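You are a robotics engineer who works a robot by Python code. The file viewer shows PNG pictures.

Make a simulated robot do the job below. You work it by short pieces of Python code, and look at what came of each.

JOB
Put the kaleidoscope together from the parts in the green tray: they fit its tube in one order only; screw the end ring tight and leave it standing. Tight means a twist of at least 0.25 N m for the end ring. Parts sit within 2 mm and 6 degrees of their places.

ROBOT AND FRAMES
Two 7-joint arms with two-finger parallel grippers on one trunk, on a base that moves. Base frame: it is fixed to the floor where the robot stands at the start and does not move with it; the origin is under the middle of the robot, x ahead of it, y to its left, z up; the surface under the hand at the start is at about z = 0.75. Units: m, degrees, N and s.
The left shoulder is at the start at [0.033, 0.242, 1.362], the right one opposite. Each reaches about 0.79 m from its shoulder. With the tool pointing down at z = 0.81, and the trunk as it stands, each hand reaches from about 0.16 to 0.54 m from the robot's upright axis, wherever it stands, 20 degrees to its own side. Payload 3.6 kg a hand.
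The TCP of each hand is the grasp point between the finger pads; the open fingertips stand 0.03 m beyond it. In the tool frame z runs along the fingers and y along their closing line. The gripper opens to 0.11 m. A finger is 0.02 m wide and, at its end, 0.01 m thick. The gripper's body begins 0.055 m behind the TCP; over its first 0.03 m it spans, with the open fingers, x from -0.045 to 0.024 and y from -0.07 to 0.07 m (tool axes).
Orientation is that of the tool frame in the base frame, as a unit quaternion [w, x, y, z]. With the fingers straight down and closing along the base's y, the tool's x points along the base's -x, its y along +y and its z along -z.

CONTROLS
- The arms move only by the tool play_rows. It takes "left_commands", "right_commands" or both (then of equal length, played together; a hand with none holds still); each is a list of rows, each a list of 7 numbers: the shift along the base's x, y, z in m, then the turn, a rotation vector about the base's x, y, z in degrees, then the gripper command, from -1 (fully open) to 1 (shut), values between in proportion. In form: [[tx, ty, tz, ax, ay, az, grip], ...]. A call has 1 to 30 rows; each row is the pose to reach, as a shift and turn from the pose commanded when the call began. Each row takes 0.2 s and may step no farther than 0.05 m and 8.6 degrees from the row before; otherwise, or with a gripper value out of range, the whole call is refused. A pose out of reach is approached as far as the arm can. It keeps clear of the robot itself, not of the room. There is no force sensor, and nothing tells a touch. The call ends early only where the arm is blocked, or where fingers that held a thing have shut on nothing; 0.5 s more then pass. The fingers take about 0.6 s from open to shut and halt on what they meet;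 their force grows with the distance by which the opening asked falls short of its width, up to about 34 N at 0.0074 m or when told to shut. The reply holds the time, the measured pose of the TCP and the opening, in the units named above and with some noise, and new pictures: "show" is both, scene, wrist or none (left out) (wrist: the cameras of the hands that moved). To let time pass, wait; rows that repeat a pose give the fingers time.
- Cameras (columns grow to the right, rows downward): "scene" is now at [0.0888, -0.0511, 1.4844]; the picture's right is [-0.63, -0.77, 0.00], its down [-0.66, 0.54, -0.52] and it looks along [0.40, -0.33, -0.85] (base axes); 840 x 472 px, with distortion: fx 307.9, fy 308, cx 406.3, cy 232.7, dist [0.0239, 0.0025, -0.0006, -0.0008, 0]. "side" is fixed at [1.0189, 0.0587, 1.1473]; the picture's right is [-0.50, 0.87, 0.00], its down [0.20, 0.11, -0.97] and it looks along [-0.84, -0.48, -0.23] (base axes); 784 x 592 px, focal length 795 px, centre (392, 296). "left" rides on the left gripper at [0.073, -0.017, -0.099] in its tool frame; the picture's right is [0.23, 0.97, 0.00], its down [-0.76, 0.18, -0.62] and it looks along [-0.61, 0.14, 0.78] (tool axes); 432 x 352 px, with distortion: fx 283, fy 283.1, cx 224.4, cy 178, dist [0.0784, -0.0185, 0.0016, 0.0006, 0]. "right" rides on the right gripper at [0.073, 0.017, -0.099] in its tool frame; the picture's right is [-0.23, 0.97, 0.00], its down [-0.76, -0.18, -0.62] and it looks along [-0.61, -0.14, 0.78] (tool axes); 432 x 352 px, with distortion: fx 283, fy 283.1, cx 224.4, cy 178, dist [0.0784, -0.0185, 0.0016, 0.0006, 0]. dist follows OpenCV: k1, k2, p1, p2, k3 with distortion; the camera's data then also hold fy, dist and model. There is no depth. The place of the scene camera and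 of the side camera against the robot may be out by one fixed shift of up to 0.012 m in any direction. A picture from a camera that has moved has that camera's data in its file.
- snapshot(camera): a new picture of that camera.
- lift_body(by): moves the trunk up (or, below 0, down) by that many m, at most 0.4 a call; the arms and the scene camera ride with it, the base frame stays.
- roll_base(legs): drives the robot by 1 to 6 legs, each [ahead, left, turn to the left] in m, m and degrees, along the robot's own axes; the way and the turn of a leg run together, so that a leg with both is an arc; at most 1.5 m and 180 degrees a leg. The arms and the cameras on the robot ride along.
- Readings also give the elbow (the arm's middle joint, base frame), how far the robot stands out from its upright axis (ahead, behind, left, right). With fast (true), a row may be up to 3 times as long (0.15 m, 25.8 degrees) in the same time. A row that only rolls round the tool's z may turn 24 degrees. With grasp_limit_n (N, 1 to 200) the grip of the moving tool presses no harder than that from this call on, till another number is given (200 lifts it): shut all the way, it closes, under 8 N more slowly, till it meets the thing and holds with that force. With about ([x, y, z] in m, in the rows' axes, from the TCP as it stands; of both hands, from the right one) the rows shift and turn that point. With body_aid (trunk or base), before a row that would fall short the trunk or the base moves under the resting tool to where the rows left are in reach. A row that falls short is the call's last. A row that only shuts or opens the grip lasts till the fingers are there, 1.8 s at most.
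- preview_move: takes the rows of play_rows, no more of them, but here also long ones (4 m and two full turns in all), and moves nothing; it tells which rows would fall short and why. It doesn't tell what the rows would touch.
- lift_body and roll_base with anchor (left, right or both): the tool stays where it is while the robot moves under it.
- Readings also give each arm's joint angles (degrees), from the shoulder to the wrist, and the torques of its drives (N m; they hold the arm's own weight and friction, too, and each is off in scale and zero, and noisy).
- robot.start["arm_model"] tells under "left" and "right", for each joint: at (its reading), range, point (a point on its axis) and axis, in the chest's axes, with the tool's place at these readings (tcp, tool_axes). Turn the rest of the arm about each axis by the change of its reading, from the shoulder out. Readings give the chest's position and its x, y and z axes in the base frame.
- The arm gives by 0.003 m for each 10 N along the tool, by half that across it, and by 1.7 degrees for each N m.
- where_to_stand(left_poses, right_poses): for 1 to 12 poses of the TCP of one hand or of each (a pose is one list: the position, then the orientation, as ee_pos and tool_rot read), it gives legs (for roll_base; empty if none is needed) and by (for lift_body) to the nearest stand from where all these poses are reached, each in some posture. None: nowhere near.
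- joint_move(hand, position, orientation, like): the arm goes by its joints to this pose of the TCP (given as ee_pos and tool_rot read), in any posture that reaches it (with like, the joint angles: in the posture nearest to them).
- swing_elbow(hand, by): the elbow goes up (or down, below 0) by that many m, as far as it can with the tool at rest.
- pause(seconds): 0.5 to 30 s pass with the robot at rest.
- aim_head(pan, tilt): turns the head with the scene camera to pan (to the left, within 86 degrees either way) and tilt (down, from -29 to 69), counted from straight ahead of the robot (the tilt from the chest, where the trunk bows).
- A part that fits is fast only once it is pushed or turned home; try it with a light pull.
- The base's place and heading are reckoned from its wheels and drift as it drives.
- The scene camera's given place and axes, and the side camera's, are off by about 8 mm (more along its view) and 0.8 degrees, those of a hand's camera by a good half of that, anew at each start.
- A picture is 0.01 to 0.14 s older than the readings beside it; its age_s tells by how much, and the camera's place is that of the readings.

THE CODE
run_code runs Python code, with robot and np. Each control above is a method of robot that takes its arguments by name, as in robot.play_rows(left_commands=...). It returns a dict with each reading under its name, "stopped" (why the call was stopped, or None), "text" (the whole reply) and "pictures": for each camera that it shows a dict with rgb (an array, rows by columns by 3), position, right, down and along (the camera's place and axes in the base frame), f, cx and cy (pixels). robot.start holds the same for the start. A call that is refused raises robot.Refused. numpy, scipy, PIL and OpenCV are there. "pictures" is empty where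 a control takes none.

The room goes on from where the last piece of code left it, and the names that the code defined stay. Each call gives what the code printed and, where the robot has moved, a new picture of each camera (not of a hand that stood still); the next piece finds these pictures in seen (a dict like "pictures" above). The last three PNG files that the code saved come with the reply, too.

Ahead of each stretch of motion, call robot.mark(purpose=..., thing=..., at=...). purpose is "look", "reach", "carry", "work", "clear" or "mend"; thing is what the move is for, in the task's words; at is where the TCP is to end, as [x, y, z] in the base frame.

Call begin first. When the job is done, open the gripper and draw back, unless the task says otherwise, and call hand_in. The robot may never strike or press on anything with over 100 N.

Request:
begin()

```text
The code runs in /workdir/runs/start0.
t: 0.0
left_ee_pos: [0.3433, -0.0531, 1.1673]
left_tool_rot: [0.0, 0.0, 1.0, 0.0]
left_opening: 0.1103
left_joint angles: [84.4, 4.0, -83.4, 100.6, 124.7, -120.3, 136.8]
left_joint torques: [14.09, -0.84, 7.48, 0.73, 0.03, 0.02, 0.08]
left_elbow: [0.3472, 0.236, 1.325]
right_ee_pos: [0.178, -0.678, 1.1672]
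right_tool_rot: [0.0, 0.0, 1.0, 0.0]
right_opening: 0.1102
right_joint angles: [35.8, 120.9, -68.3, 92.1, -82.5, 72.7, 129.5]
right_joint torques: [0.66, 14.55, 5.92, -2.37, 0.0, -0.01, 0.0]
right_elbow: [-0.0327, -0.5246, 1.4823]
trunk travel left (down, up): [-0.476, 0.287]
robot x, y, heading: [0.0014, -0.0025, -0.0]
stands out: [0.417, 0.288, 0.304, 0.747]
chest position: [0.0121, -0.001, 1.3629]
chest axes: [[0.9993, 0.0, -0.0362], [0.0, 1.0, 0.0003], [0.0362, -0.0003, 0.9993]]
head pan, tilt: [-39.4, 58.7]
at 0 s; pictures: scene, right, left, side
```

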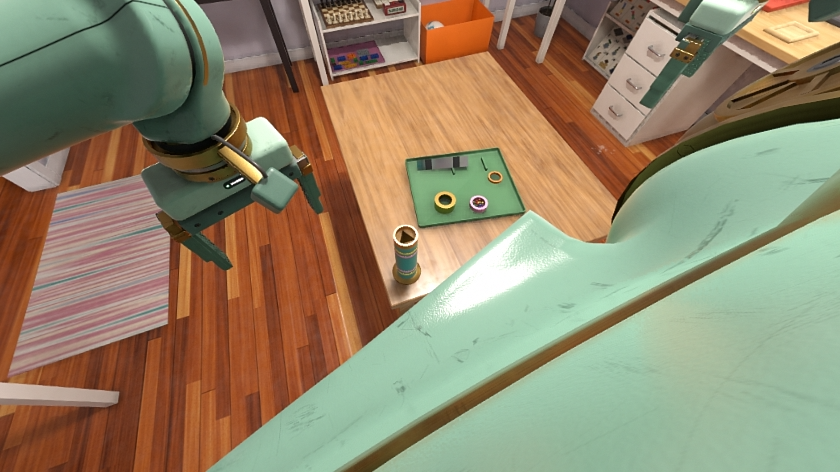

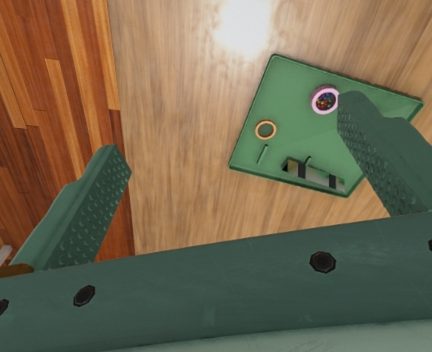

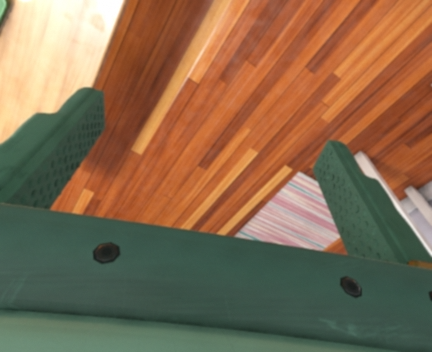

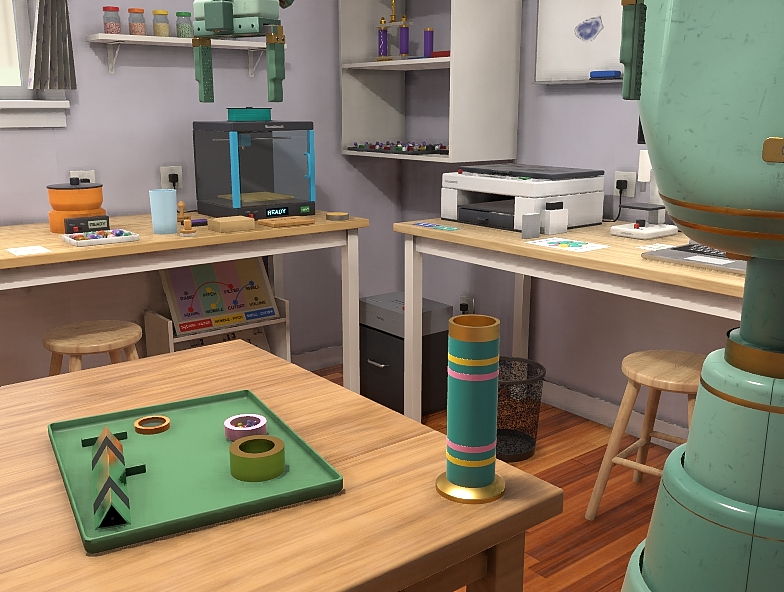

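```python
import cv2, numpy as np
from PIL import Image
print(robot.start.keys())
print(robot.start['arm_model'])
P=robot.start['pictures']
for k,v in P.items():
    print(k,{a:b for a,b in v.items() if a!='rgb'})
def crop(p,box,s,name):
    im=Image.fromarray(p['rgb'] if isinstance(p,dict) else p).crop(box)
    im=im.resize((im.width*s,im.height*s),Image.BICUBIC); im.save(name)
crop(P['scene'],(370,130,550,310),6,'a.png')
crop(P['side'],(30,370,360,570),4,'b.png')
crop(P['side'],(410,290,530,520),5,'c.png')
```

```text
dict_keys(['stopped', 'text', 't', 'left_ee_pos', 'left_tool_rot', 'left_opening', 'left_joint angles', 'left_joint torques', 'left_elbow', 'right_ee_pos', 'right_tool_rot', 'right_opening', 'right_joint angles', 'right_joint torques', 'right_elbow', 'trunk travel left (down, up)', 'robot x, y, heading', 'stands out', 'chest position', 'chest axes', 'head pan, tilt', 'pictures', 'arm_model'])
{'left': {'at': [84.44, 4.05, -83.36, 100.63, 124.68, -120.3, 136.85], 'range': [[-66.0, 170.0], [-23.0, 147.0], [-147.0, 147.0], [2.0, 144.0], [-164.0, 164.0], [-164.0, 164.0], [-172.0, 172.0]], 'point': [[0.0196, 0.1741, 0.0002], [0.0196, 0.2421, 0.0002], [0.1125, 0.2487, -0.0089], [0.3317, 0.2352, -0.0267], [0.3511, 0.141, -0.0174], [0.3308, -0.0523, 0.0069], [0.3328, -0.0523, -0.048]], 'axis': [[0.0, -1.0, 0.0003], [0.0967, 0.0003, 0.9953], [-0.9928, -0.0705, 0.0964], [-0.0879, -0.1156, -0.9894], [0.1036, 0.9868, -0.1245], [-0.6103, 0.6313, 0.4785], [-0.036, 0.0, 0.9994]], 'slides': [False, False, False, False, False, False, False], 'tcp': [0.3376, -0.0523, -0.1829], 'tool_axes': [[-0.9994, -0.0007, -0.036], [-0.0007, 1.0, -0.0001], [0.036, 0.0, -0.9994]]}, 'right': {'at': [35.82, 120.88, -68.3, 92.13, -82.52, 72.72, 129.48], 'range': [[-66.0, 170.0], [-23.0, 147.0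], [-147.0, 147.0], [2.0, 144.0], [-164.0, 164.0], [-164.0, 164.0], [-172.0, 172.0]], 'point': [[0.0196, -0.1733, 0.0003], [0.0196, -0.2413, 0.0003], [-0.0085, -0.3216, 0.0393], [-0.0518, -0.523, 0.1177], [0.0119, -0.5895, 0.0883], [0.1641, -0.6766, 0.0012], [0.1661, -0.6766, -0.0538]], 'axis': [[0.0, -1.0, 0.0003], [-0.8107, -0.0002, -0.5854], [-0.3005, -0.8581, 0.4164], [0.5675, 0.19, 0.8012], [0.7772, -0.4448, -0.4451], [0.686, 0.5504, -0.4758], [0.0361, -0.0002, -0.9994]], 'slides': [False, False, False, False, False, False, False], 'tcp': [0.171, -0.6766, -0.1887], 'tool_axes': [[-0.9994, 0.0001, -0.0361], [0.0001, 1.0, -0.0002], [0.0361, -0.0002, -0.9994]]}}
scene {'position': array([ 0.0888, -0.0511,  1.4844]), 'right': array([-0.6343, -0.7731,  0.    ]), 'down': array([-0.6606,  0.5421, -0.5193]), 'along': array([ 0.4015, -0.3294, -0.8546]), 'f': 307.9, 'cx': 406.3, 'cy': 232.7, 'fy': 308.0, 'dist': array([ 0.0239,  0.0025, -0.0006, -0.0008,  0.    ]), 'model': 'radial', 'age_s': 0.048}
right {'position': array([ 0.1057, -0.6613,  1.2659]), 'right': array([2.266e-01, 9.740e-01, 5.000e-04]), 'down': array([ 0.7625, -0.1777,  0.622 ]), 'along': array([ 0.606 , -0.1407, -0.783 ]), 'f': 283.0, 'cx': 224.4, 'cy': 178.0, 'fy': 283.1, 'dist': array([ 0.0784, -0.0185,  0.0016,  0.0006,  0.    ]), 'model': 'radial', 'age_s': 0.041}
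left {'position': array([ 0.2731, -0.0709,  1.2673]), 'right': array([-0.2288,  0.9735,  0.0012]), 'down': array([0.7609, 0.1781, 0.624 ]), 'along': array([ 0.6072,  0.1437, -0.7814]), 'f': 283.0, 'cx': 224.4, 'cy': 178.0, 'fy': 283.1, 'dist': array([ 0.0784, -0.0185,  0.0016,  0.0006,  0.    ]), 'model': 'radial', 'age_s': 0.028}
side {'position': array([1.0189, 0.0587, 1.1473]), 'right': array([-0.4975,  0.8675,  0.    ]), 'down': array([ 0.1971,  0.113 , -0.9738]), 'along': array([-0.8448, -0.4845, -0.2272]), 'f': 795.4, 'cx': 392.0, 'cy': 296.0, 'age_s': 0.042}
at 0 s; pictures: a.png, b.png, c.png
```

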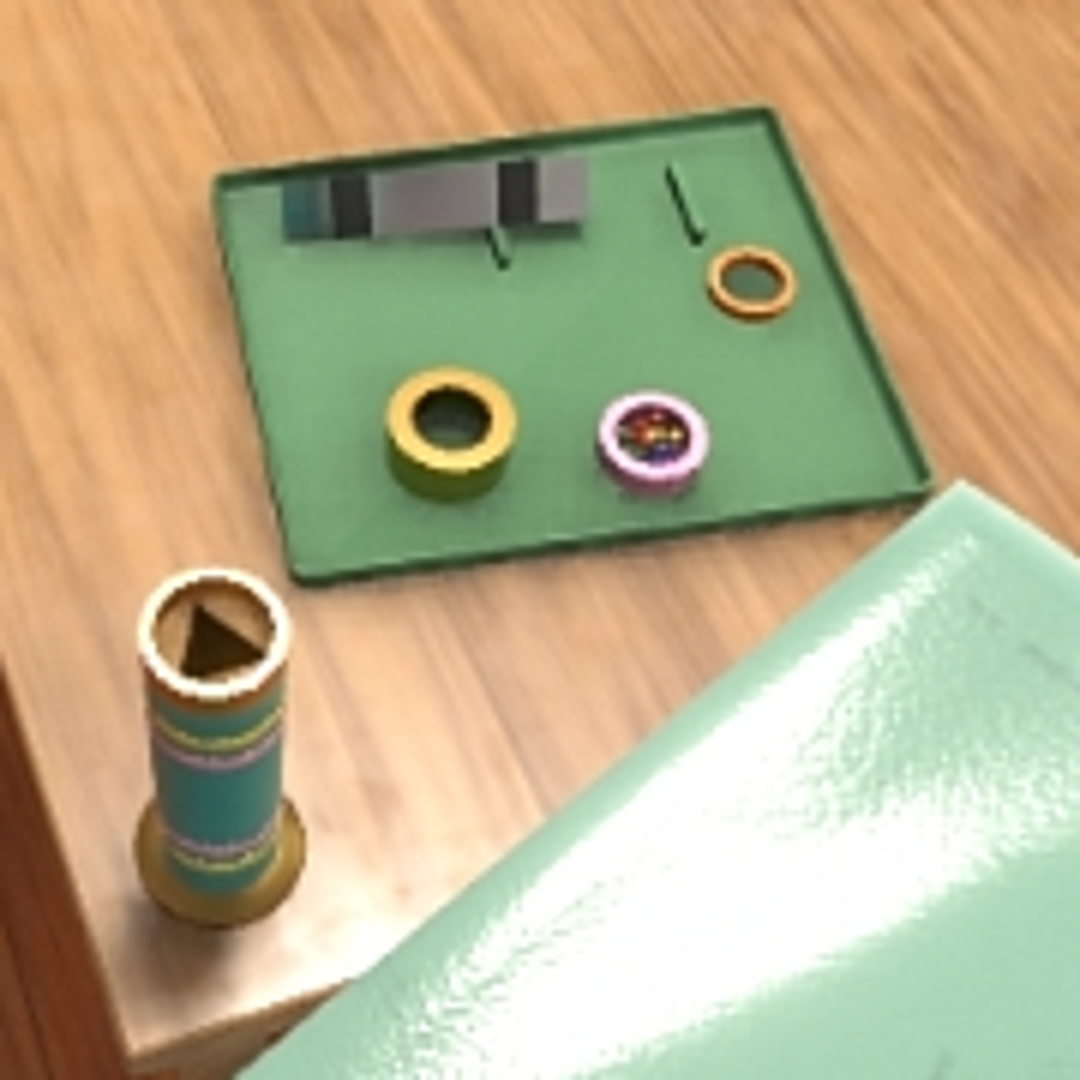

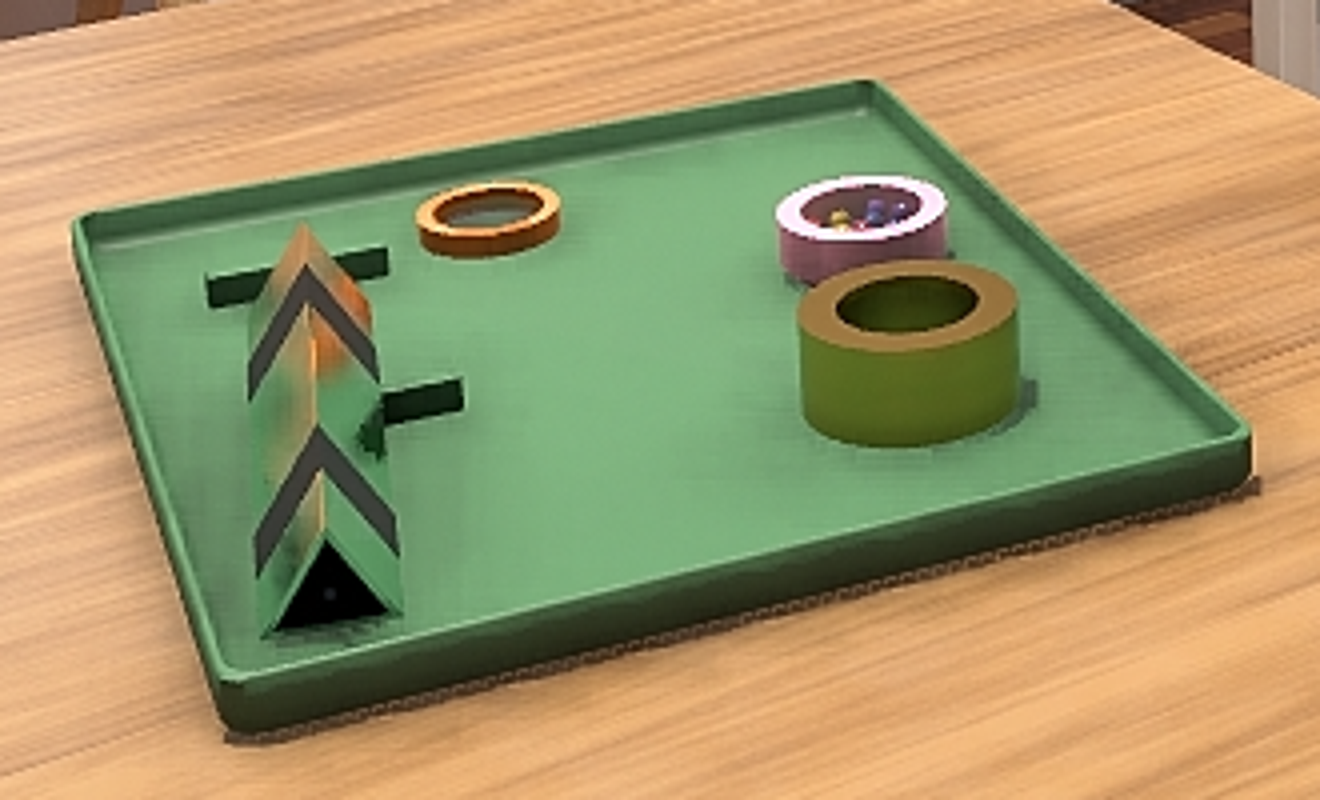

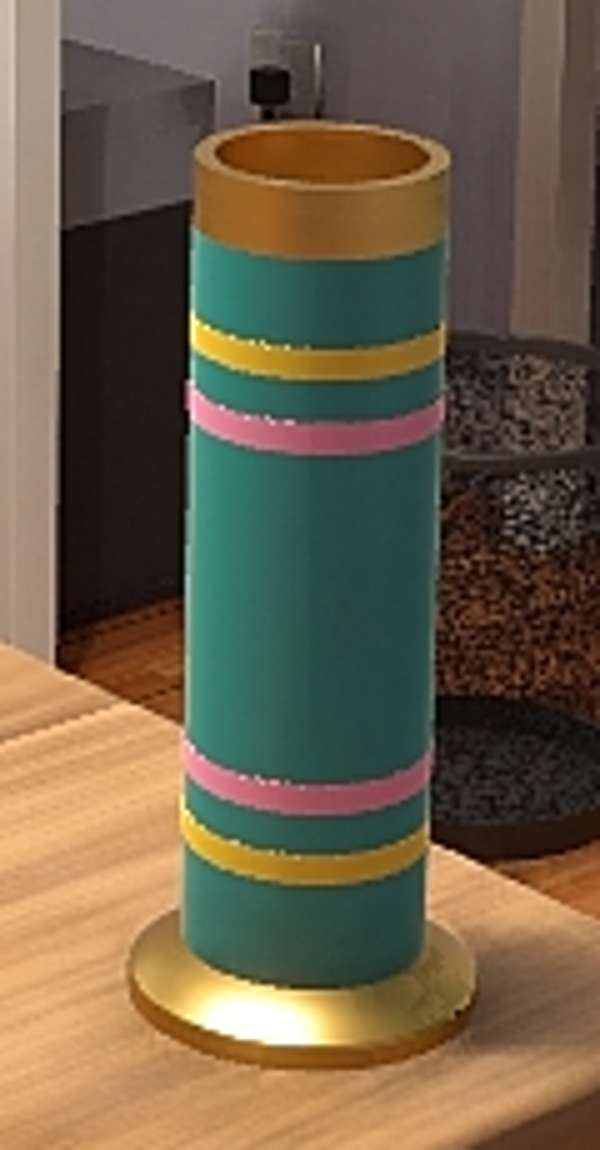

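```python
from scipy.spatial.transform import Rotation as Rot
from scipy.optimize import least_squares
def camR(p): 
    R=np.stack([p['right'],p['down'],p['along']],1).astype(float)
    u,s,vt=np.linalg.svd(R); return u@vt
def K(p): return np.array([[p['f'],0,p['cx']],[0,p.get('fy',p['f']),p['cy']],[0,0,1.]])
def D(p): return np.array(p.get('dist',np.zeros(5)),float)
def ray(p,uv):
    n=cv2.undistortPoints(np.array([[uv]],float),K(p),D(p))[0,0]
    d=camR(p)@np.array([n[0],n[1],1.]); return np.array(p['position'],float),d/np.linalg.norm(d)
def proj(p,X):
    X=np.atleast_2d(X).astype(float)
    Xc=(X-np.array(p['position']))@camR(p)
    return cv2.projectPoints(Xc,np.zeros(3),np.zeros(3),K(p),D(p))[0][:,0]
def onz(p,uv,z):
    o,d=ray(p,uv); return o+d*(z-o[2])/d[2]
def tri(*obs):
    A=np.zeros((3,3));b=np.zeros(3)
    for p,uv in obs:
        o,d=ray(p,uv);M=np.eye(3)-np.outer(d,d);A+=M;b+=M@o
    X=np.linalg.solve(A,b)
    return X,[np.round(np.linalg.norm(np.cross(X-ray(p,uv)[0],ray(p,uv)[1])),4) for p,uv in obs]
np.set_printoptions(precision=4,suppress=True)
S=lambda x,y:(370+x/6-.5,130+y/6-.5)
B=lambda x,y:(30+x/4-.5,370+y/4-.5)
C=lambda x,y:(410+x/5-.5,290+y/5-.5)
sc,sd,rt=P['scene'],P['side'],P['right']
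pts={'tubetop':(S(215,633),C(323,158)),'tubebase':(S(221,855),C(303,985)),'endring':(S(452,419),B(908,304)),'cell':(S(654,434),B(862,206)),'lens':(S(752,280),B(488,206)),
'tray_near_left':(S(297,572),B(1247,432)),'tray_near_right':(S(932,484),B(872,80)),'tray_far_right':(S(772,106),B(75,217)),'tray_far_left':(S(215,176),B(227,680)),
'rib2a':(S(668,166),B(207,275)),'rib2b':(S(699,236),B(386,247)),'rib1b':(S(506,261),B(462,379))}
for k,(a,b) in pts.items(): print(k,*tri((sc,a),(sd,b)))
crop(rt,(220,40,432,210),6,'a.png')
crop(sc,(405,140,510,190),12,'b.png')
crop(sd,(70,410,180,545),8,'c.png')
```

```text
tubetop [ 0.3344 -0.247   0.9507] [np.float64(0.0048), np.float64(0.0048)]
tubebase [ 0.3319 -0.2476  0.7745] [np.float64(0.0041), np.float64(0.0041)]
endring [ 0.4183 -0.4547  0.8091] [np.float64(0.0059), np.float64(0.0059)]
cell [ 0.3564 -0.5235  0.8016] [np.float64(0.0069), np.float64(0.0069)]
lens [ 0.3943 -0.6346  0.7929] [np.float64(0.007), np.float64(0.007)]
tray_near_left [ 0.409  -0.3545  0.7921] [np.float64(0.005), np.float64(0.005)]
tray_near_right [ 0.2588 -0.6024  0.7961] [np.float64(0.0078), np.float64(0.0078)]
tray_far_right [ 0.4658 -0.727   0.7967] [np.float64(0.0076), np.float64(0.0076)]
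tray_far_left [ 0.6165 -0.4782  0.7929] [np.float64(0.005), np.float64(0.005)]
rib2a [ 0.4734 -0.6593  0.7943] [np.float64(0.0056), np.float64(0.0056)]
rib2b [ 0.4309 -0.6366  0.7925] [np.float64(0.0066), np.float64(0.0066)]
rib1b [ 0.4812 -0.5528  0.7911] [np.float64(0.0062), np.float64(0.0062)]
at 0 s; pictures: a.png, b.png, c.png
```

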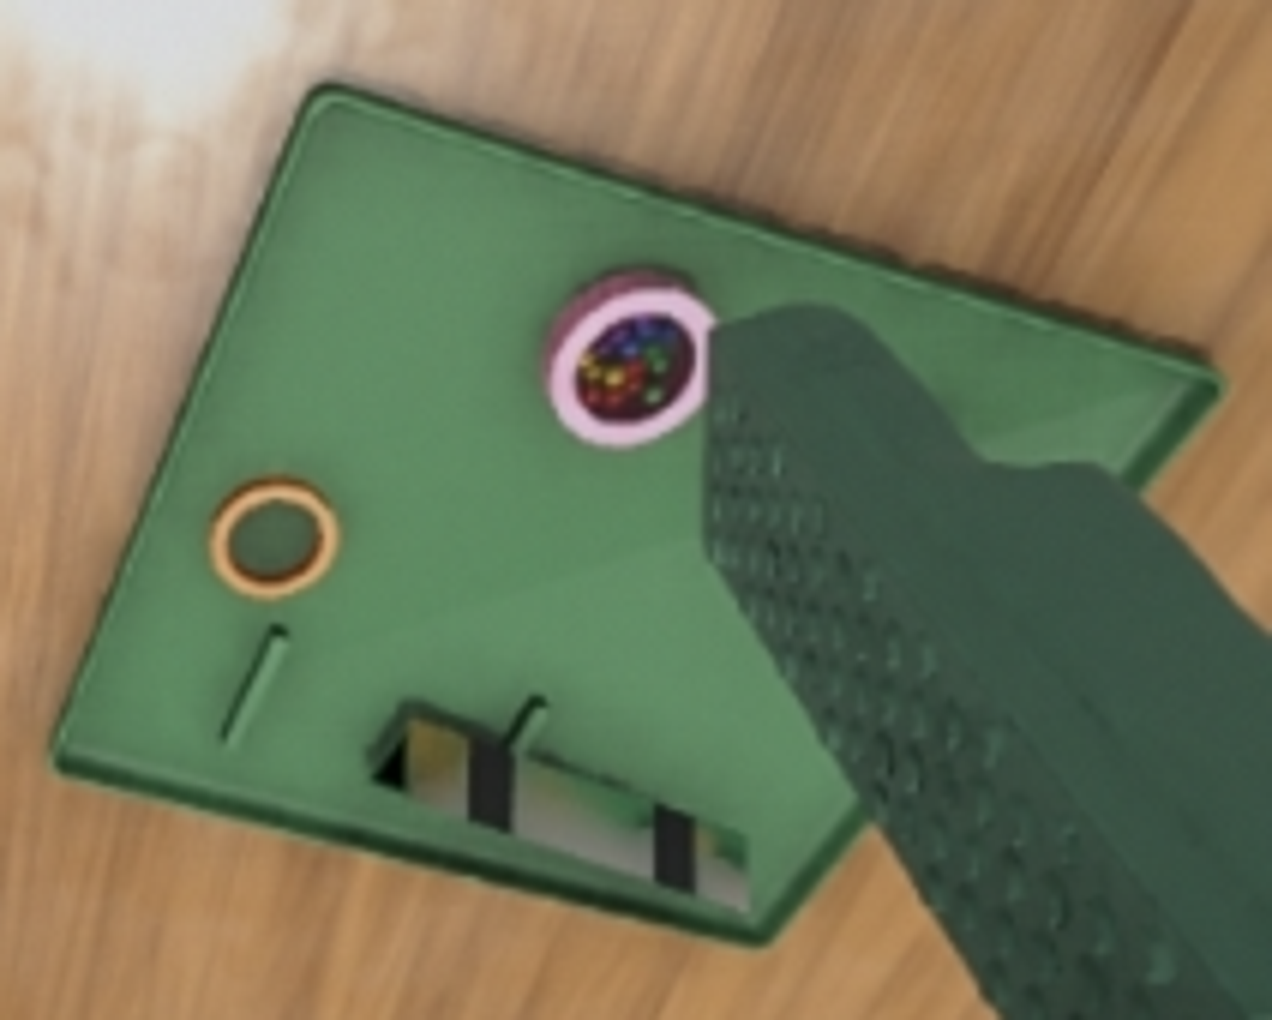

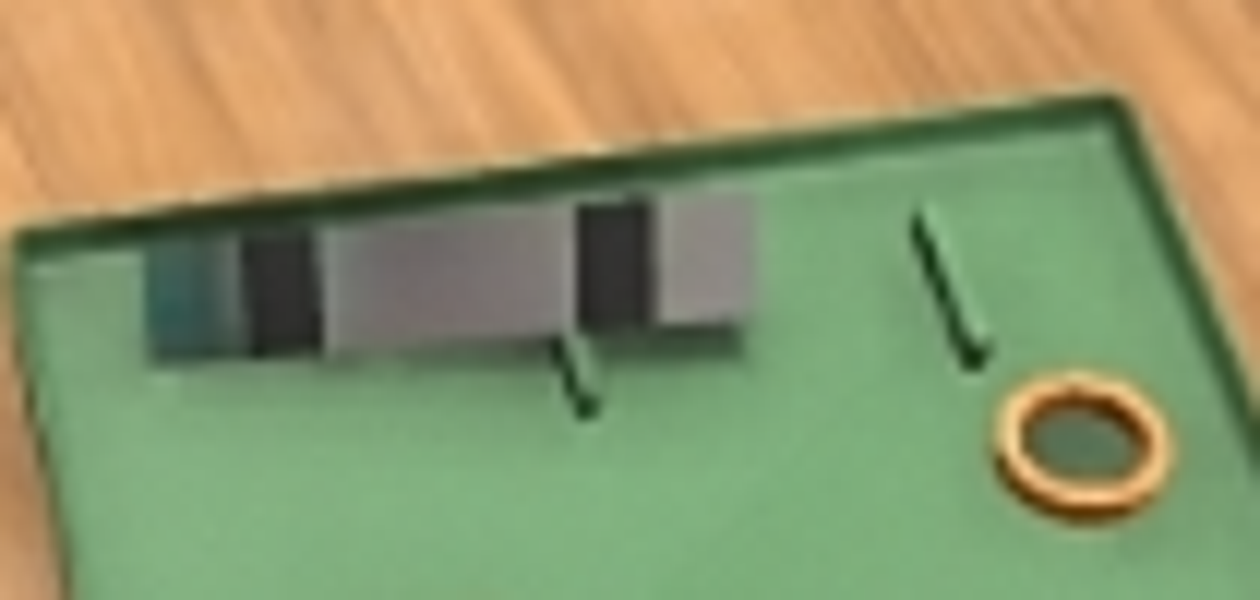

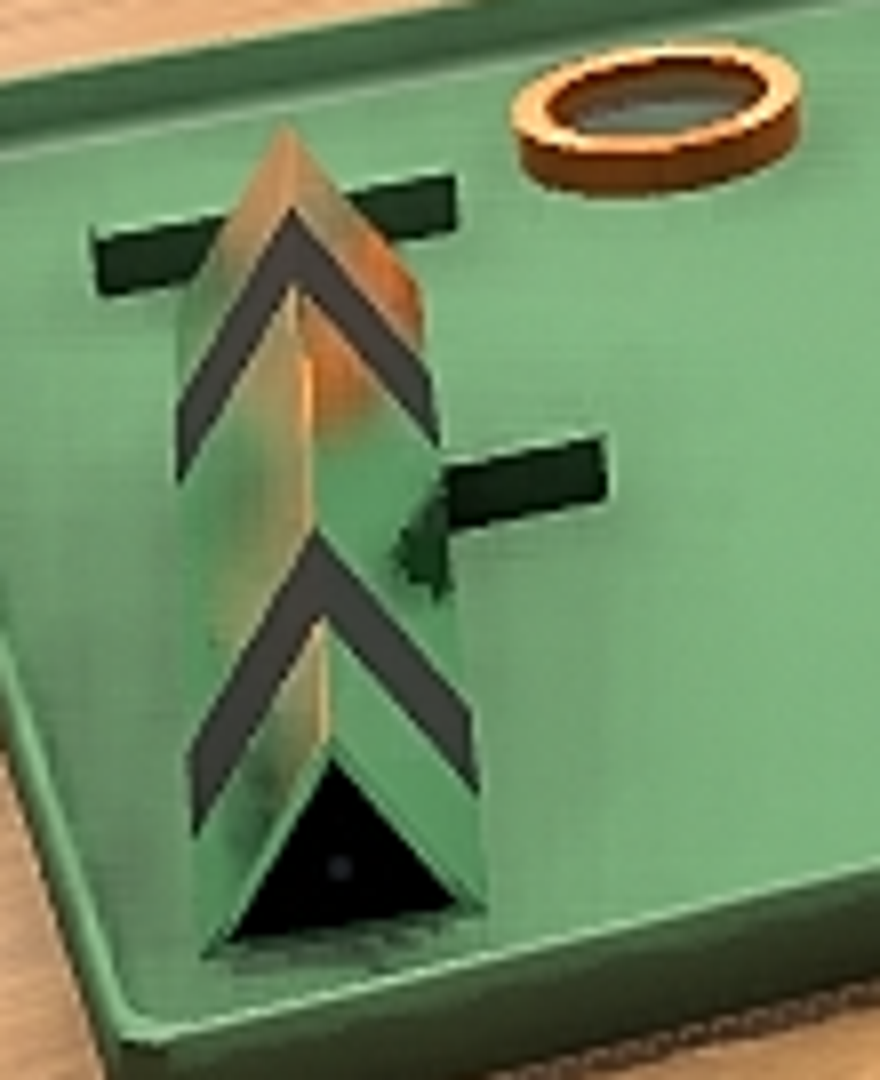

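```python
def snap(cam,n=1):
    ims=[]
    for i in range(n):
        r=robot.snapshot(camera=cam); p=r['pictures'][cam]; ims.append(p['rgb'].astype(float))
    p=dict(p); p['rgb']=np.clip(np.mean(ims,0)+.5,0,255).astype(np.uint8); p['r']={k:v for k,v in r.items() if k!='pictures'}
    p['std']=np.std(ims,0).mean()
    return p
V0={c:snap(c,4) for c in ['scene','side','right','left']}
print(V0['scene']['r']['text']); print([V0[c]['std'] for c in V0])
for c in V0: print(c,V0[c]['position'],V0[c]['along'])
crop(V0['side'],(180,0,300,120),8,'a.png')
crop(V0['scene'],(140,130,340,280),6,'b.png')
crop(V0['scene'],(385,218,427,290),16,'c.png')
```

```text
taken
[np.float64(0.6285226790236513), np.float64(0.611357689753408), np.float64(3.3811286732955366), np.float64(7.611083790977155)]
scene [ 0.0888 -0.0511  1.4844] [ 0.4015 -0.3294 -0.8546]
side [1.0189 0.0587 1.1473] [-0.8448 -0.4845 -0.2272]
right [ 0.1057 -0.6613  1.2659] [ 0.606  -0.1407 -0.783 ]
left [ 0.2731 -0.0709  1.2673] [ 0.6072  0.1437 -0.7814]
at 0 s; pictures: a.png, b.png, c.png
```

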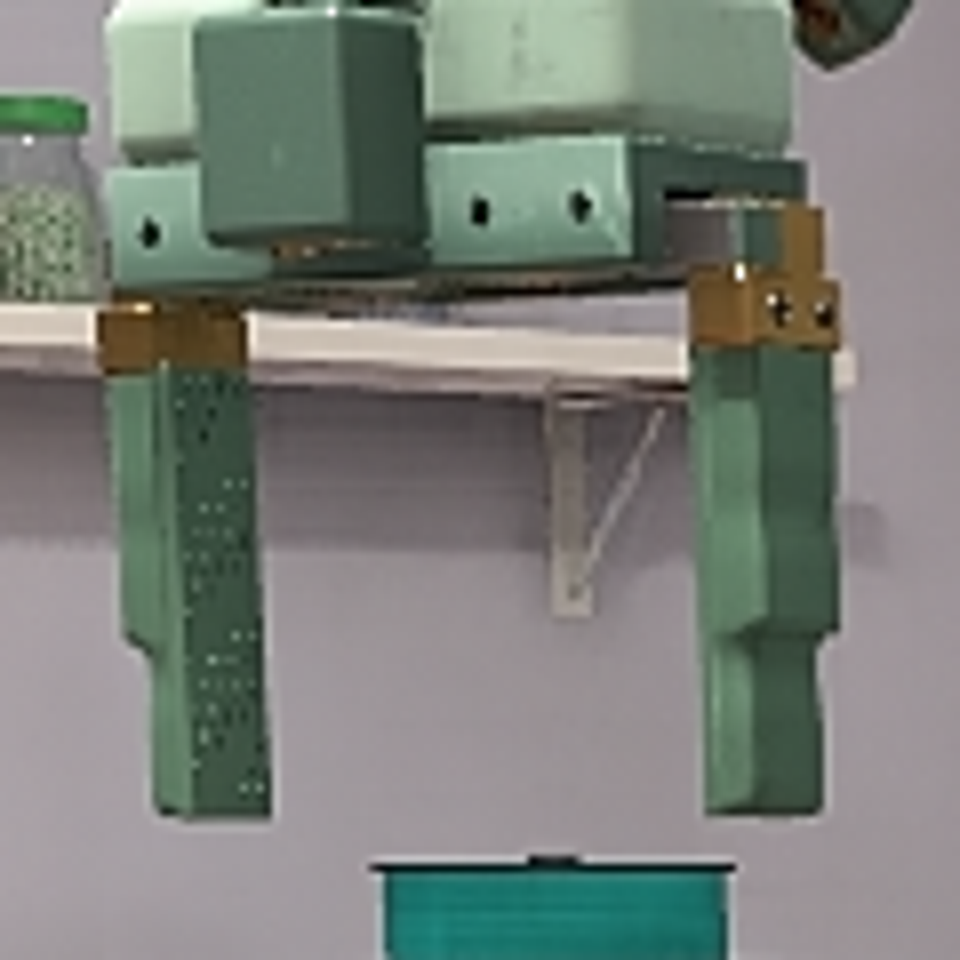

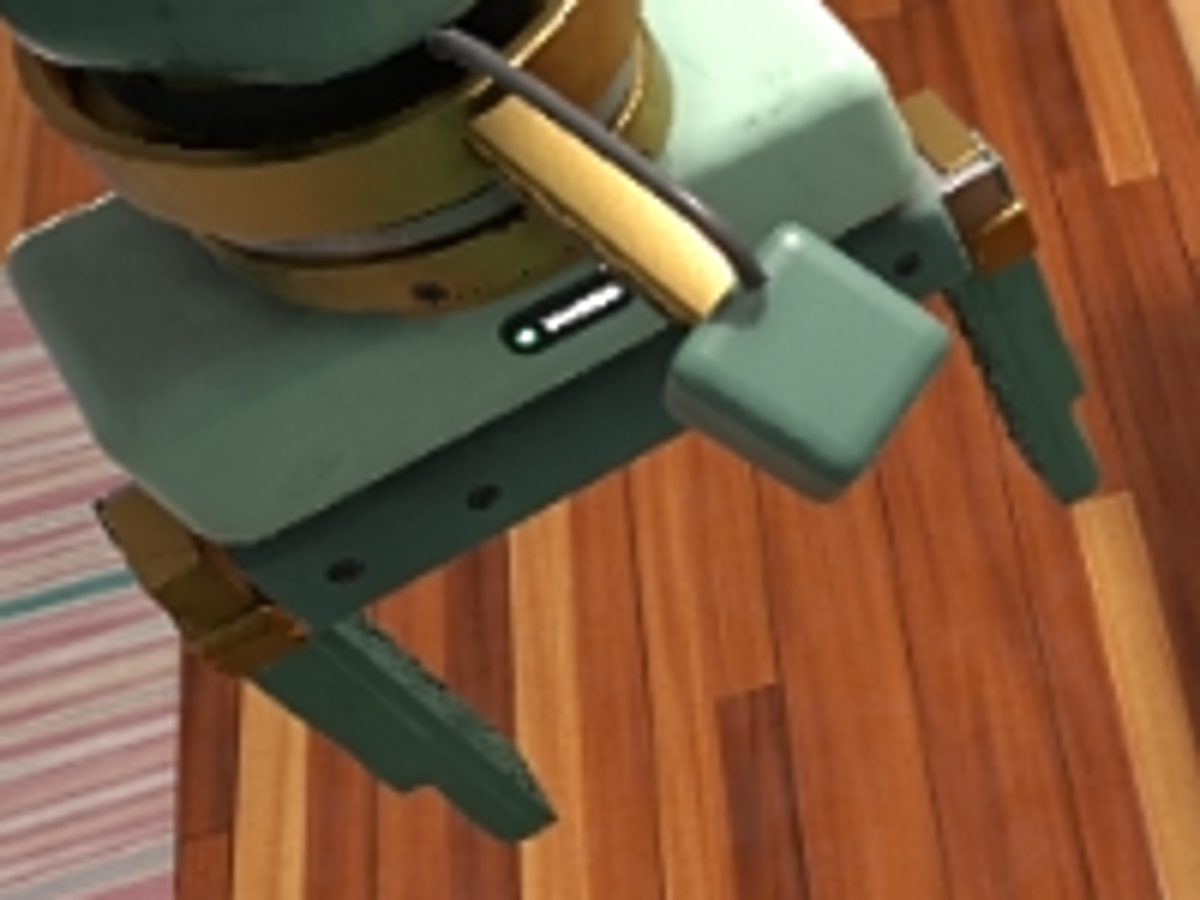

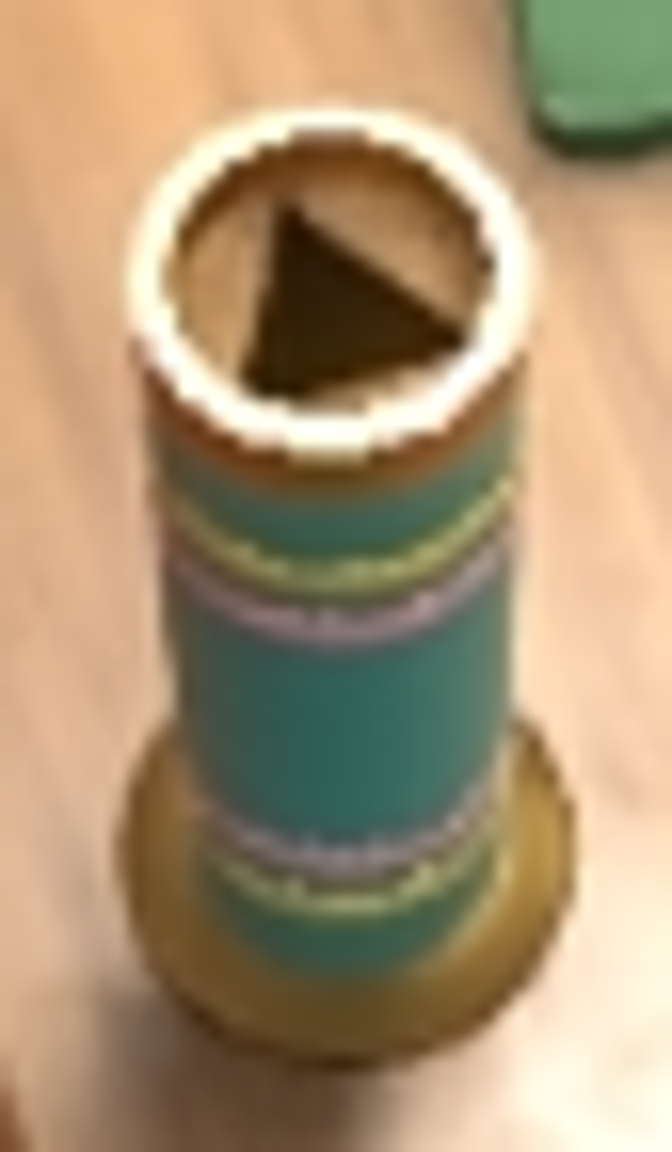

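```python
def q2R(q): return Rot.from_quat([q[1],q[2],q[3],q[0]]).as_matrix()
def R2q(R):
    q=Rot.from_matrix(R).as_quat(); return [float(q[3]),float(q[0]),float(q[1]),float(q[2])]
st=robot.start
def show(p,box,s,name,polys=(),pts=(),gamma=1):
    rgb=p['rgb']
    if gamma!=1: rgb=(255*(rgb/255.)**gamma).astype(np.uint8)
    im=Image.fromarray(rgb).crop(box); im=np.array(im.resize((im.width*s,im.height*s),Image.BICUBIC))
    cols=[(255,0,0),(0,0,255),(255,255,0),(0,255,255),(255,0,255),(255,255,255)]
    for i,X in enumerate(polys):
        uv=(proj(p,X)+.5-np.array(box[:2]))*s-.5
        cv2.polylines(im,[np.round(uv*16).astype(np.int32)],True,cols[i%6],1,cv2.LINE_AA,4)
    for X in pts:
        uv=(proj(p,X)[0]+.5-np.array(box[:2]))*s-.5
        cv2.drawMarker(im,tuple(int(round(a)) for a in uv),(255,0,0),cv2.MARKER_CROSS,12,1)
    Image.fromarray(im).save(name)
def pads(pos,R,op):
    return [np.array(pos)+np.array([[-.01,s*op/2,.03],[.01,s*op/2,.03],[.01,s*op/2,-.03],[-.01,s*op/2,-.03]])@R.T for s in(-1,1)]
for h,n in(('right','a.png'),('left','b.png')):
    show(V0[h],(0,0,432,352),3,n,pads(st[h+'_ee_pos'],q2R(st[h+'_tool_rot']),st[h+'_opening']),gamma=.7)
show(V0['side'],(170,0,680,130),3,'c.png',sum([pads(st[h+'_ee_pos'],q2R(st[h+'_tool_rot']),st[h+'_opening']) for h in('left','right')],[]))
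print(V0['right']['r'])
```

```text
{'stopped': None, 'text': 'taken', 'taken': ''}
at 0 s; pictures: a.png, b.png, c.png
```

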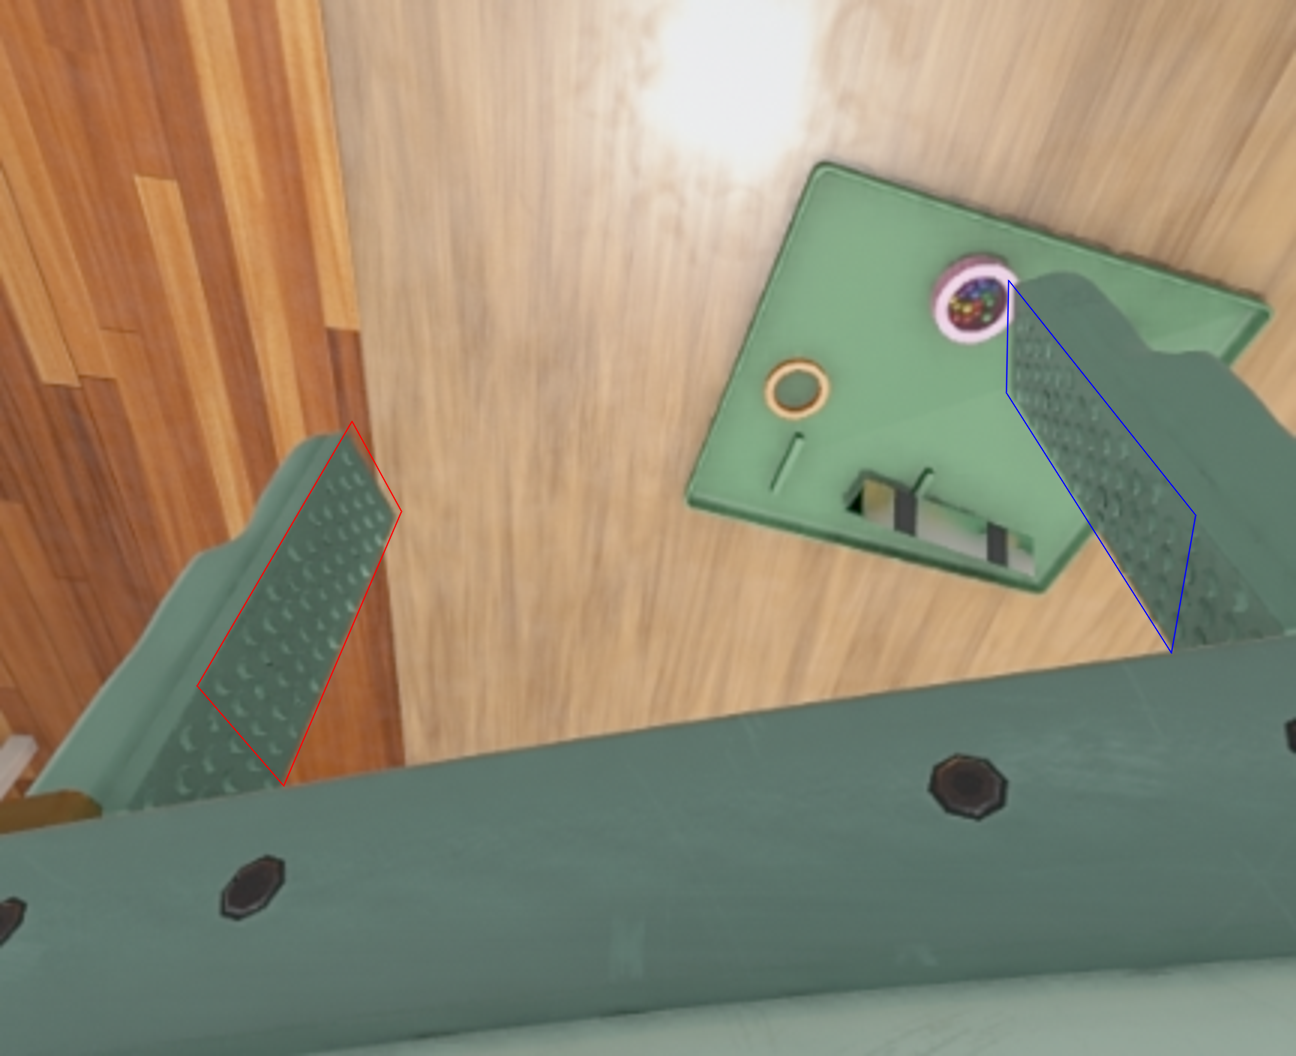

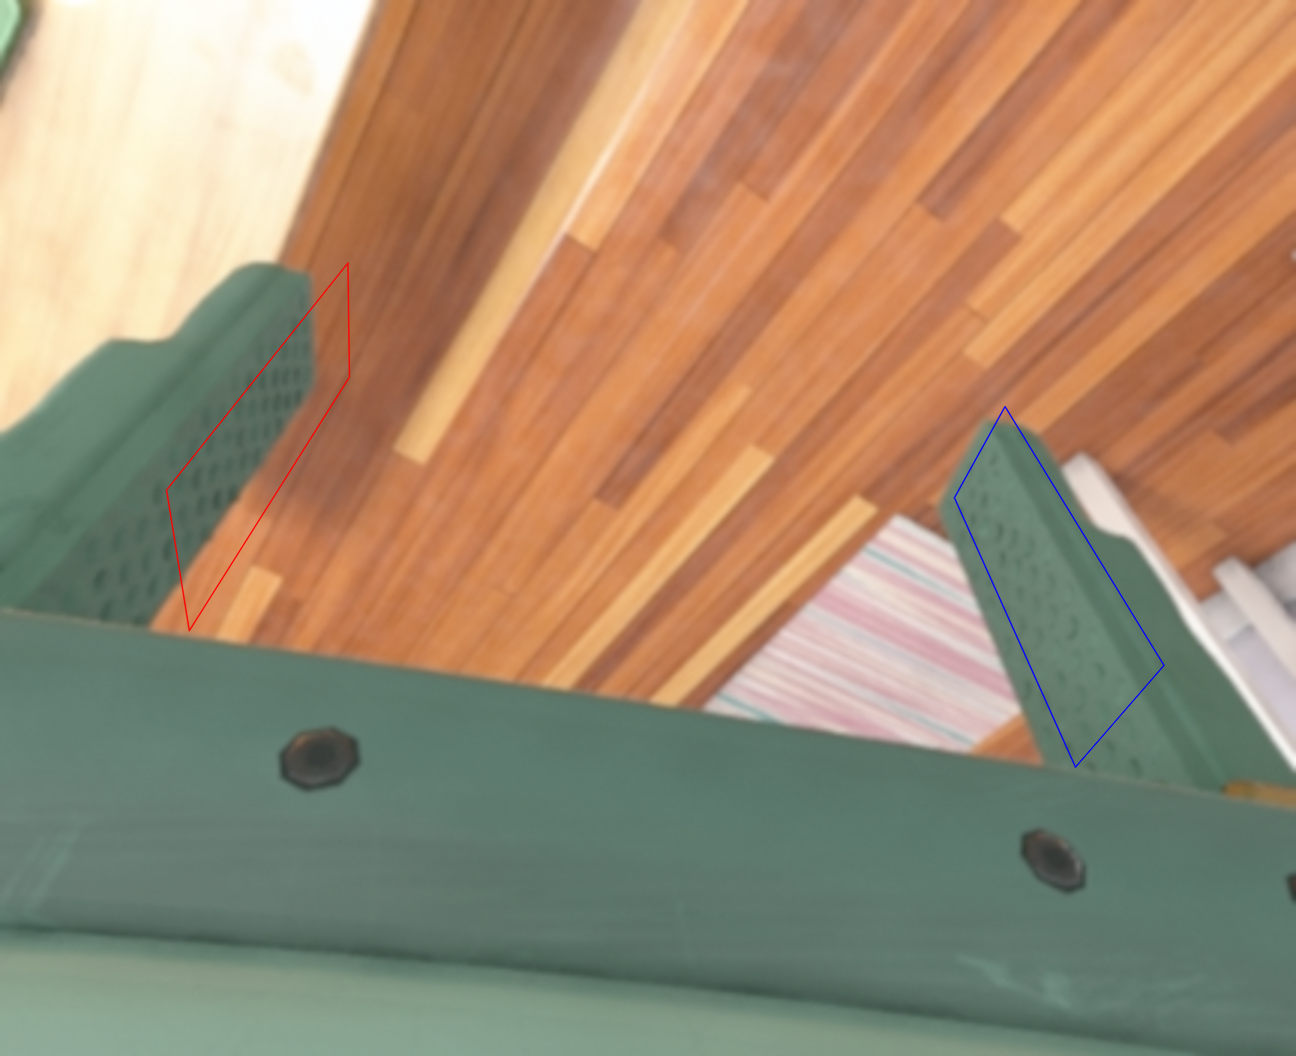

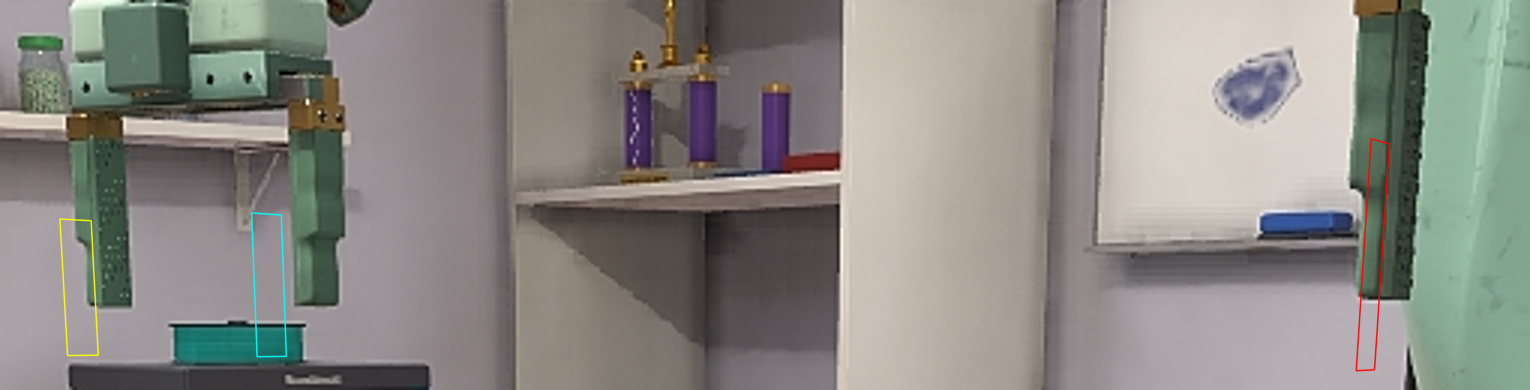

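```python
Rr=lambda x,y:(220+x/6-.5,40+y/6-.5)
S2=lambda x,y:(405+x/12-.5,140+y/12-.5)
B2=lambda x,y:(70+x/8-.5,410+y/8-.5)
F3=lambda x,y:(x/3-.5,y/3-.5)
CAL={c:np.zeros(6) for c in ['scene','side','right','left']}
def corr(p,d):
    R=camR(p); q=dict(p); q['position']=np.array(p['position'])+R@d[:3]
    R2=R@Rot.from_rotvec(d[3:]).as_matrix(); q['right'],q['down'],q['along']=R2.T; return q
obs=[] # (camname,pic,landmark,uv,sigma)
for k,(a,b) in pts.items():
    obs+= [('scene',sc,k,a,.5),('side',sd,k,b,.7)]
for k,uv in {'cell':Rr(636,366),'lens':Rr(274,541),'tray_near_right':Rr(320,88),'tray_near_left':Rr(1222,378),'tray_far_left':Rr(765,946),'tray_far_right':Rr(54,767),'rib2a':Rr(230,745),'rib2b':Rr(282,638),'rib1b':Rr(543,708)}.items(): obs.append(('right',rt,k,uv,.6))
obs+=[('scene',sc,'apexL',S2(143,240),.5),('side',sd,'apexL',B2(329,735),.7),('right',rt,'apexL',Rr(751,912),.7),
      ('scene',sc,'apexR',S2(757,188),.5),('side',sd,'apexR',B2(286,120),.7),('right',rt,'apexR',Rr(405,792),.7),
      ('scene',sc,'nearL',S2(150,362),.5),('side',sd,'nearL',B2(488,910),.7),('right',rt,'nearL',Rr(745,836),.7),
      ('scene',sc,'nearR',S2(755,320),.5),('side',sd,'nearR',B2(424,285),1),('right',rt,'nearR',Rr(410,718),.7)]
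rp=np.array(st['right_ee_pos']);lp=np.array(st['left_ee_pos'])
A8=lambda x,y:(180+x/8-.5,y/8-.5); A6=lambda x,y:(140+x/6-.5,130+y/6-.5); A3=lambda x,y:(170+x/3-.5,y/3-.5)
known=[('side',sd,rp+[0,-.055,-.03],A8(230,819),.7),('side',sd,rp+[.009,.055,-.03],A8(705,816),.7),
 ('side',sd,lp+[-.009,-.055,-.03],A3(1409,299),1),
 ('scene',sc,lp+[-.009,.055,-.03],A6(556,820),1),('scene',sc,lp+[-.009,-.055,-.03],A6(1066,506),1),
 ('right',rt,rp+[.009,-.055,-.03],F3(395,515),1),('right',rt,rp+[-.009,-.055,-.03],F3(347,432),1.5),('right',rt,rp+[.009,.055,-.03],F3(1010,392),1),('right',rt,rp+[-.009,.055,-.03],F3(1015,285),1.5)]
lf=P['left']
known+=[('left',lf,lp+[.009,-.055,-.03],F3(314,385),1),('left',lf,lp+[-.009,-.055,-.03],F3(309,275),1.5),('left',lf,lp+[.009,.055,-.03],F3(938,507),1),('left',lf,lp+[-.009,.055,-.03],F3(987,421),1.5)]
def BA(obs,known,extra=None,verbose=True):
    names=sorted({o[2] for o in obs}); cams=list(CAL)
    X0=[tri(*[(corr(o[1],CAL[o[0]]),o[3]) for o in obs if o[2]==n])[0] for n in names]
    def un(x): return {c:x[6*i:6*i+6] for i,c in enumerate(cams)},{n:x[24+3*i:27+3*i] for i,n in enumerate(names)}
    def f(x):
        c,L=un(x); r=[]
        for cn,p,n,uv,s in obs: r+=list((proj(corr(p,c[cn]),L[n])[0]-uv)/s)
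        for cn,p,X,uv,s in known: r+=list((proj(corr(p,c[cn]),X)[0]-uv)/s)
        for cn in cams:
            sp,sr=(.009,np.radians(.6)) if cn in('scene','side') else (.003,np.radians(.35))
            r+=list(c[cn][:3]/sp)+list(c[cn][3:]/sr)
        if extra: r+=extra(L)
        return np.array(r)
    s=least_squares(f,np.concatenate([CAL[c] for c in cams]+X0),loss='soft_l1',x_scale=.01)
    c,L=un(s.x); r=f(s.x)
    if verbose:
        for i,o in enumerate(obs+known):
            if np.abs(r[2*i:2*i+2]).max()>1.5: print('res',o[0],o[2],r[2*i:2*i+2]*o[4])
        for k in c: print(k,c[k][:3],np.degrees(c[k][3:]))
        for k in L: print(k,L[k])
    return c,L
def ex(L):
    t=[L[k][2] for k in L if k.startswith('tray_')]
    return list((np.array(t)-np.mean(t))/.0005)+list((L['tubetop']-L['tubebase'])[:2]/.0007)
CAL,L=BA(obs,known,ex)
```

```text
res right tray_far_right [-0.9203  0.4642]
scene [0.0031 0.0095 0.0228] [-0.2809 -0.1507  0.4395]
side [-0.0024  0.0161 -0.0026] [-0.3361 -0.6016 -0.1755]
right [ 0.0005 -0.0022  0.0025] [-0.4358 -0.1309  0.3483]
left [ 0.004  -0.0024  0.004 ] [0.063  0.0989 0.0565]
apexL [ 0.5844 -0.4976  0.7807]
apexR [ 0.4879 -0.6169  0.7955]
cell [ 0.359  -0.5326  0.7717]
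endring [ 0.4211 -0.4628  0.7804]
lens [ 0.3978 -0.646   0.7616]
nearL [ 0.5704 -0.4904  0.7539]
nearR [ 0.4746 -0.6086  0.7681]
rib1b [ 0.4856 -0.5625  0.7612]
rib2a [ 0.4772 -0.6731  0.7625]
rib2b [ 0.4351 -0.6482  0.7616]
tray_far_left [ 0.6217 -0.4865  0.7641]
tray_far_right [ 0.4706 -0.7396  0.7642]
tray_near_left [ 0.4106 -0.3618  0.7641]
tray_near_right [ 0.26   -0.6139  0.7642]
tubebase [ 0.3345 -0.2527  0.749 ]
tubetop [ 0.3349 -0.2528  0.9266]
at 0 s; pictures: none, as the robot has not moved
```

```python
cc=lambda c,p: corr(p,CAL[c])
sdc,scc,rtc=cc('side',V0['side']),cc('scene',V0['scene']),cc('right',V0['right'])
def circ(c,r,n=48,z=None):
    t=np.linspace(0,2*np.pi,n,endpoint=False); return np.stack([c[0]+r*np.cos(t),c[1]+r*np.sin(t),np.full(n,c[2] if z is None else z)],1)
def diam(p,a,b,z):
    return np.linalg.norm(onz(p,a,z)-onz(p,b,z))
def width(p,a,b,X):
    o,d1=ray(p,a);_,d2=ray(p,b); h=lambda d:np.arctan2(d[1],d[0])
    return 2*np.linalg.norm((X-o)[:2])*np.sin(abs(h(d1)-h(d2))/2)
print('tube out',width(sdc,C(194,157),C(452,160),L['tubetop']),'in',width(sdc,C(215,157),C(431,160),L['tubetop']),'foot',width(sdc,C(127,975),C(479,980),L['tubetop']))
print('ring',width(sdc,B(797,314),B(1019,296),L['endring']),'in',width(sdc,B(836,308),B(980,298),L['endring']))
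print('cell',width(sdc,B(776,214),B(948,198),L['cell']),'in',width(sdc,B(799,210),B(924,202),L['cell']))
print('lens',width(sdc,B2(511,112),B2(803,85),L['lens']),'in',width(sdc,B2(545,108),B2(769,86),L['lens']))
S16=lambda x,y:(385+x/16-.5,218+y/16-.5)
for z in(.92,.915,.91,.905):
    T=np.array([onz(scc,S16(*a),z) for a in[(283,197),(478,340),(240,405)]]); c=T.mean(0)
    print(z,c,np.linalg.norm(T-np.roll(T,1,0),axis=1),np.degrees(np.arctan2(*(T-c)[:,1::-1].T)))
show(sdc,(120,400,300,495),7,'a.png',[circ(L['endring'],.0285),circ(L['endring'],.0285,z=.754),circ(L['cell'],.024),circ(L['cell'],.024,z=.754),circ(L['lens'],.02),circ(L['lens'],.02,z=.754)])
show(sdc,(210,405,300,490),12,'b.png')
show(sdc,(435,305,515,375),14,'c.png',gamma=.7)
```

```text
tube out 0.050356262473223806 in 0.04216796187721197 foot 0.07225583932459707
ring 0.05823480121170071 in 0.03776366845796802
cell 0.049765031176887686 in 0.036123062409905995
lens 0.042229059020539486 in 0.03240986577617024
0.92 [ 0.335  -0.2524  0.92  ] [0.031  0.0327 0.0314] [ -18.96   -142.0286   98.9267]
0.915 [ 0.3372 -0.2542  0.915 ] [0.0313 0.033  0.0317] [ -18.96   -142.0286   98.9267]
0.91 [ 0.3395 -0.256   0.91  ] [0.0316 0.0333 0.032 ] [ -18.96   -142.0286   98.9267]
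0.905 [ 0.3418 -0.2578  0.905 ] [0.0319 0.0336 0.0323] [ -18.96   -142.0286   98.9267]
at 0 s; pictures: a.png, b.png, c.png
```

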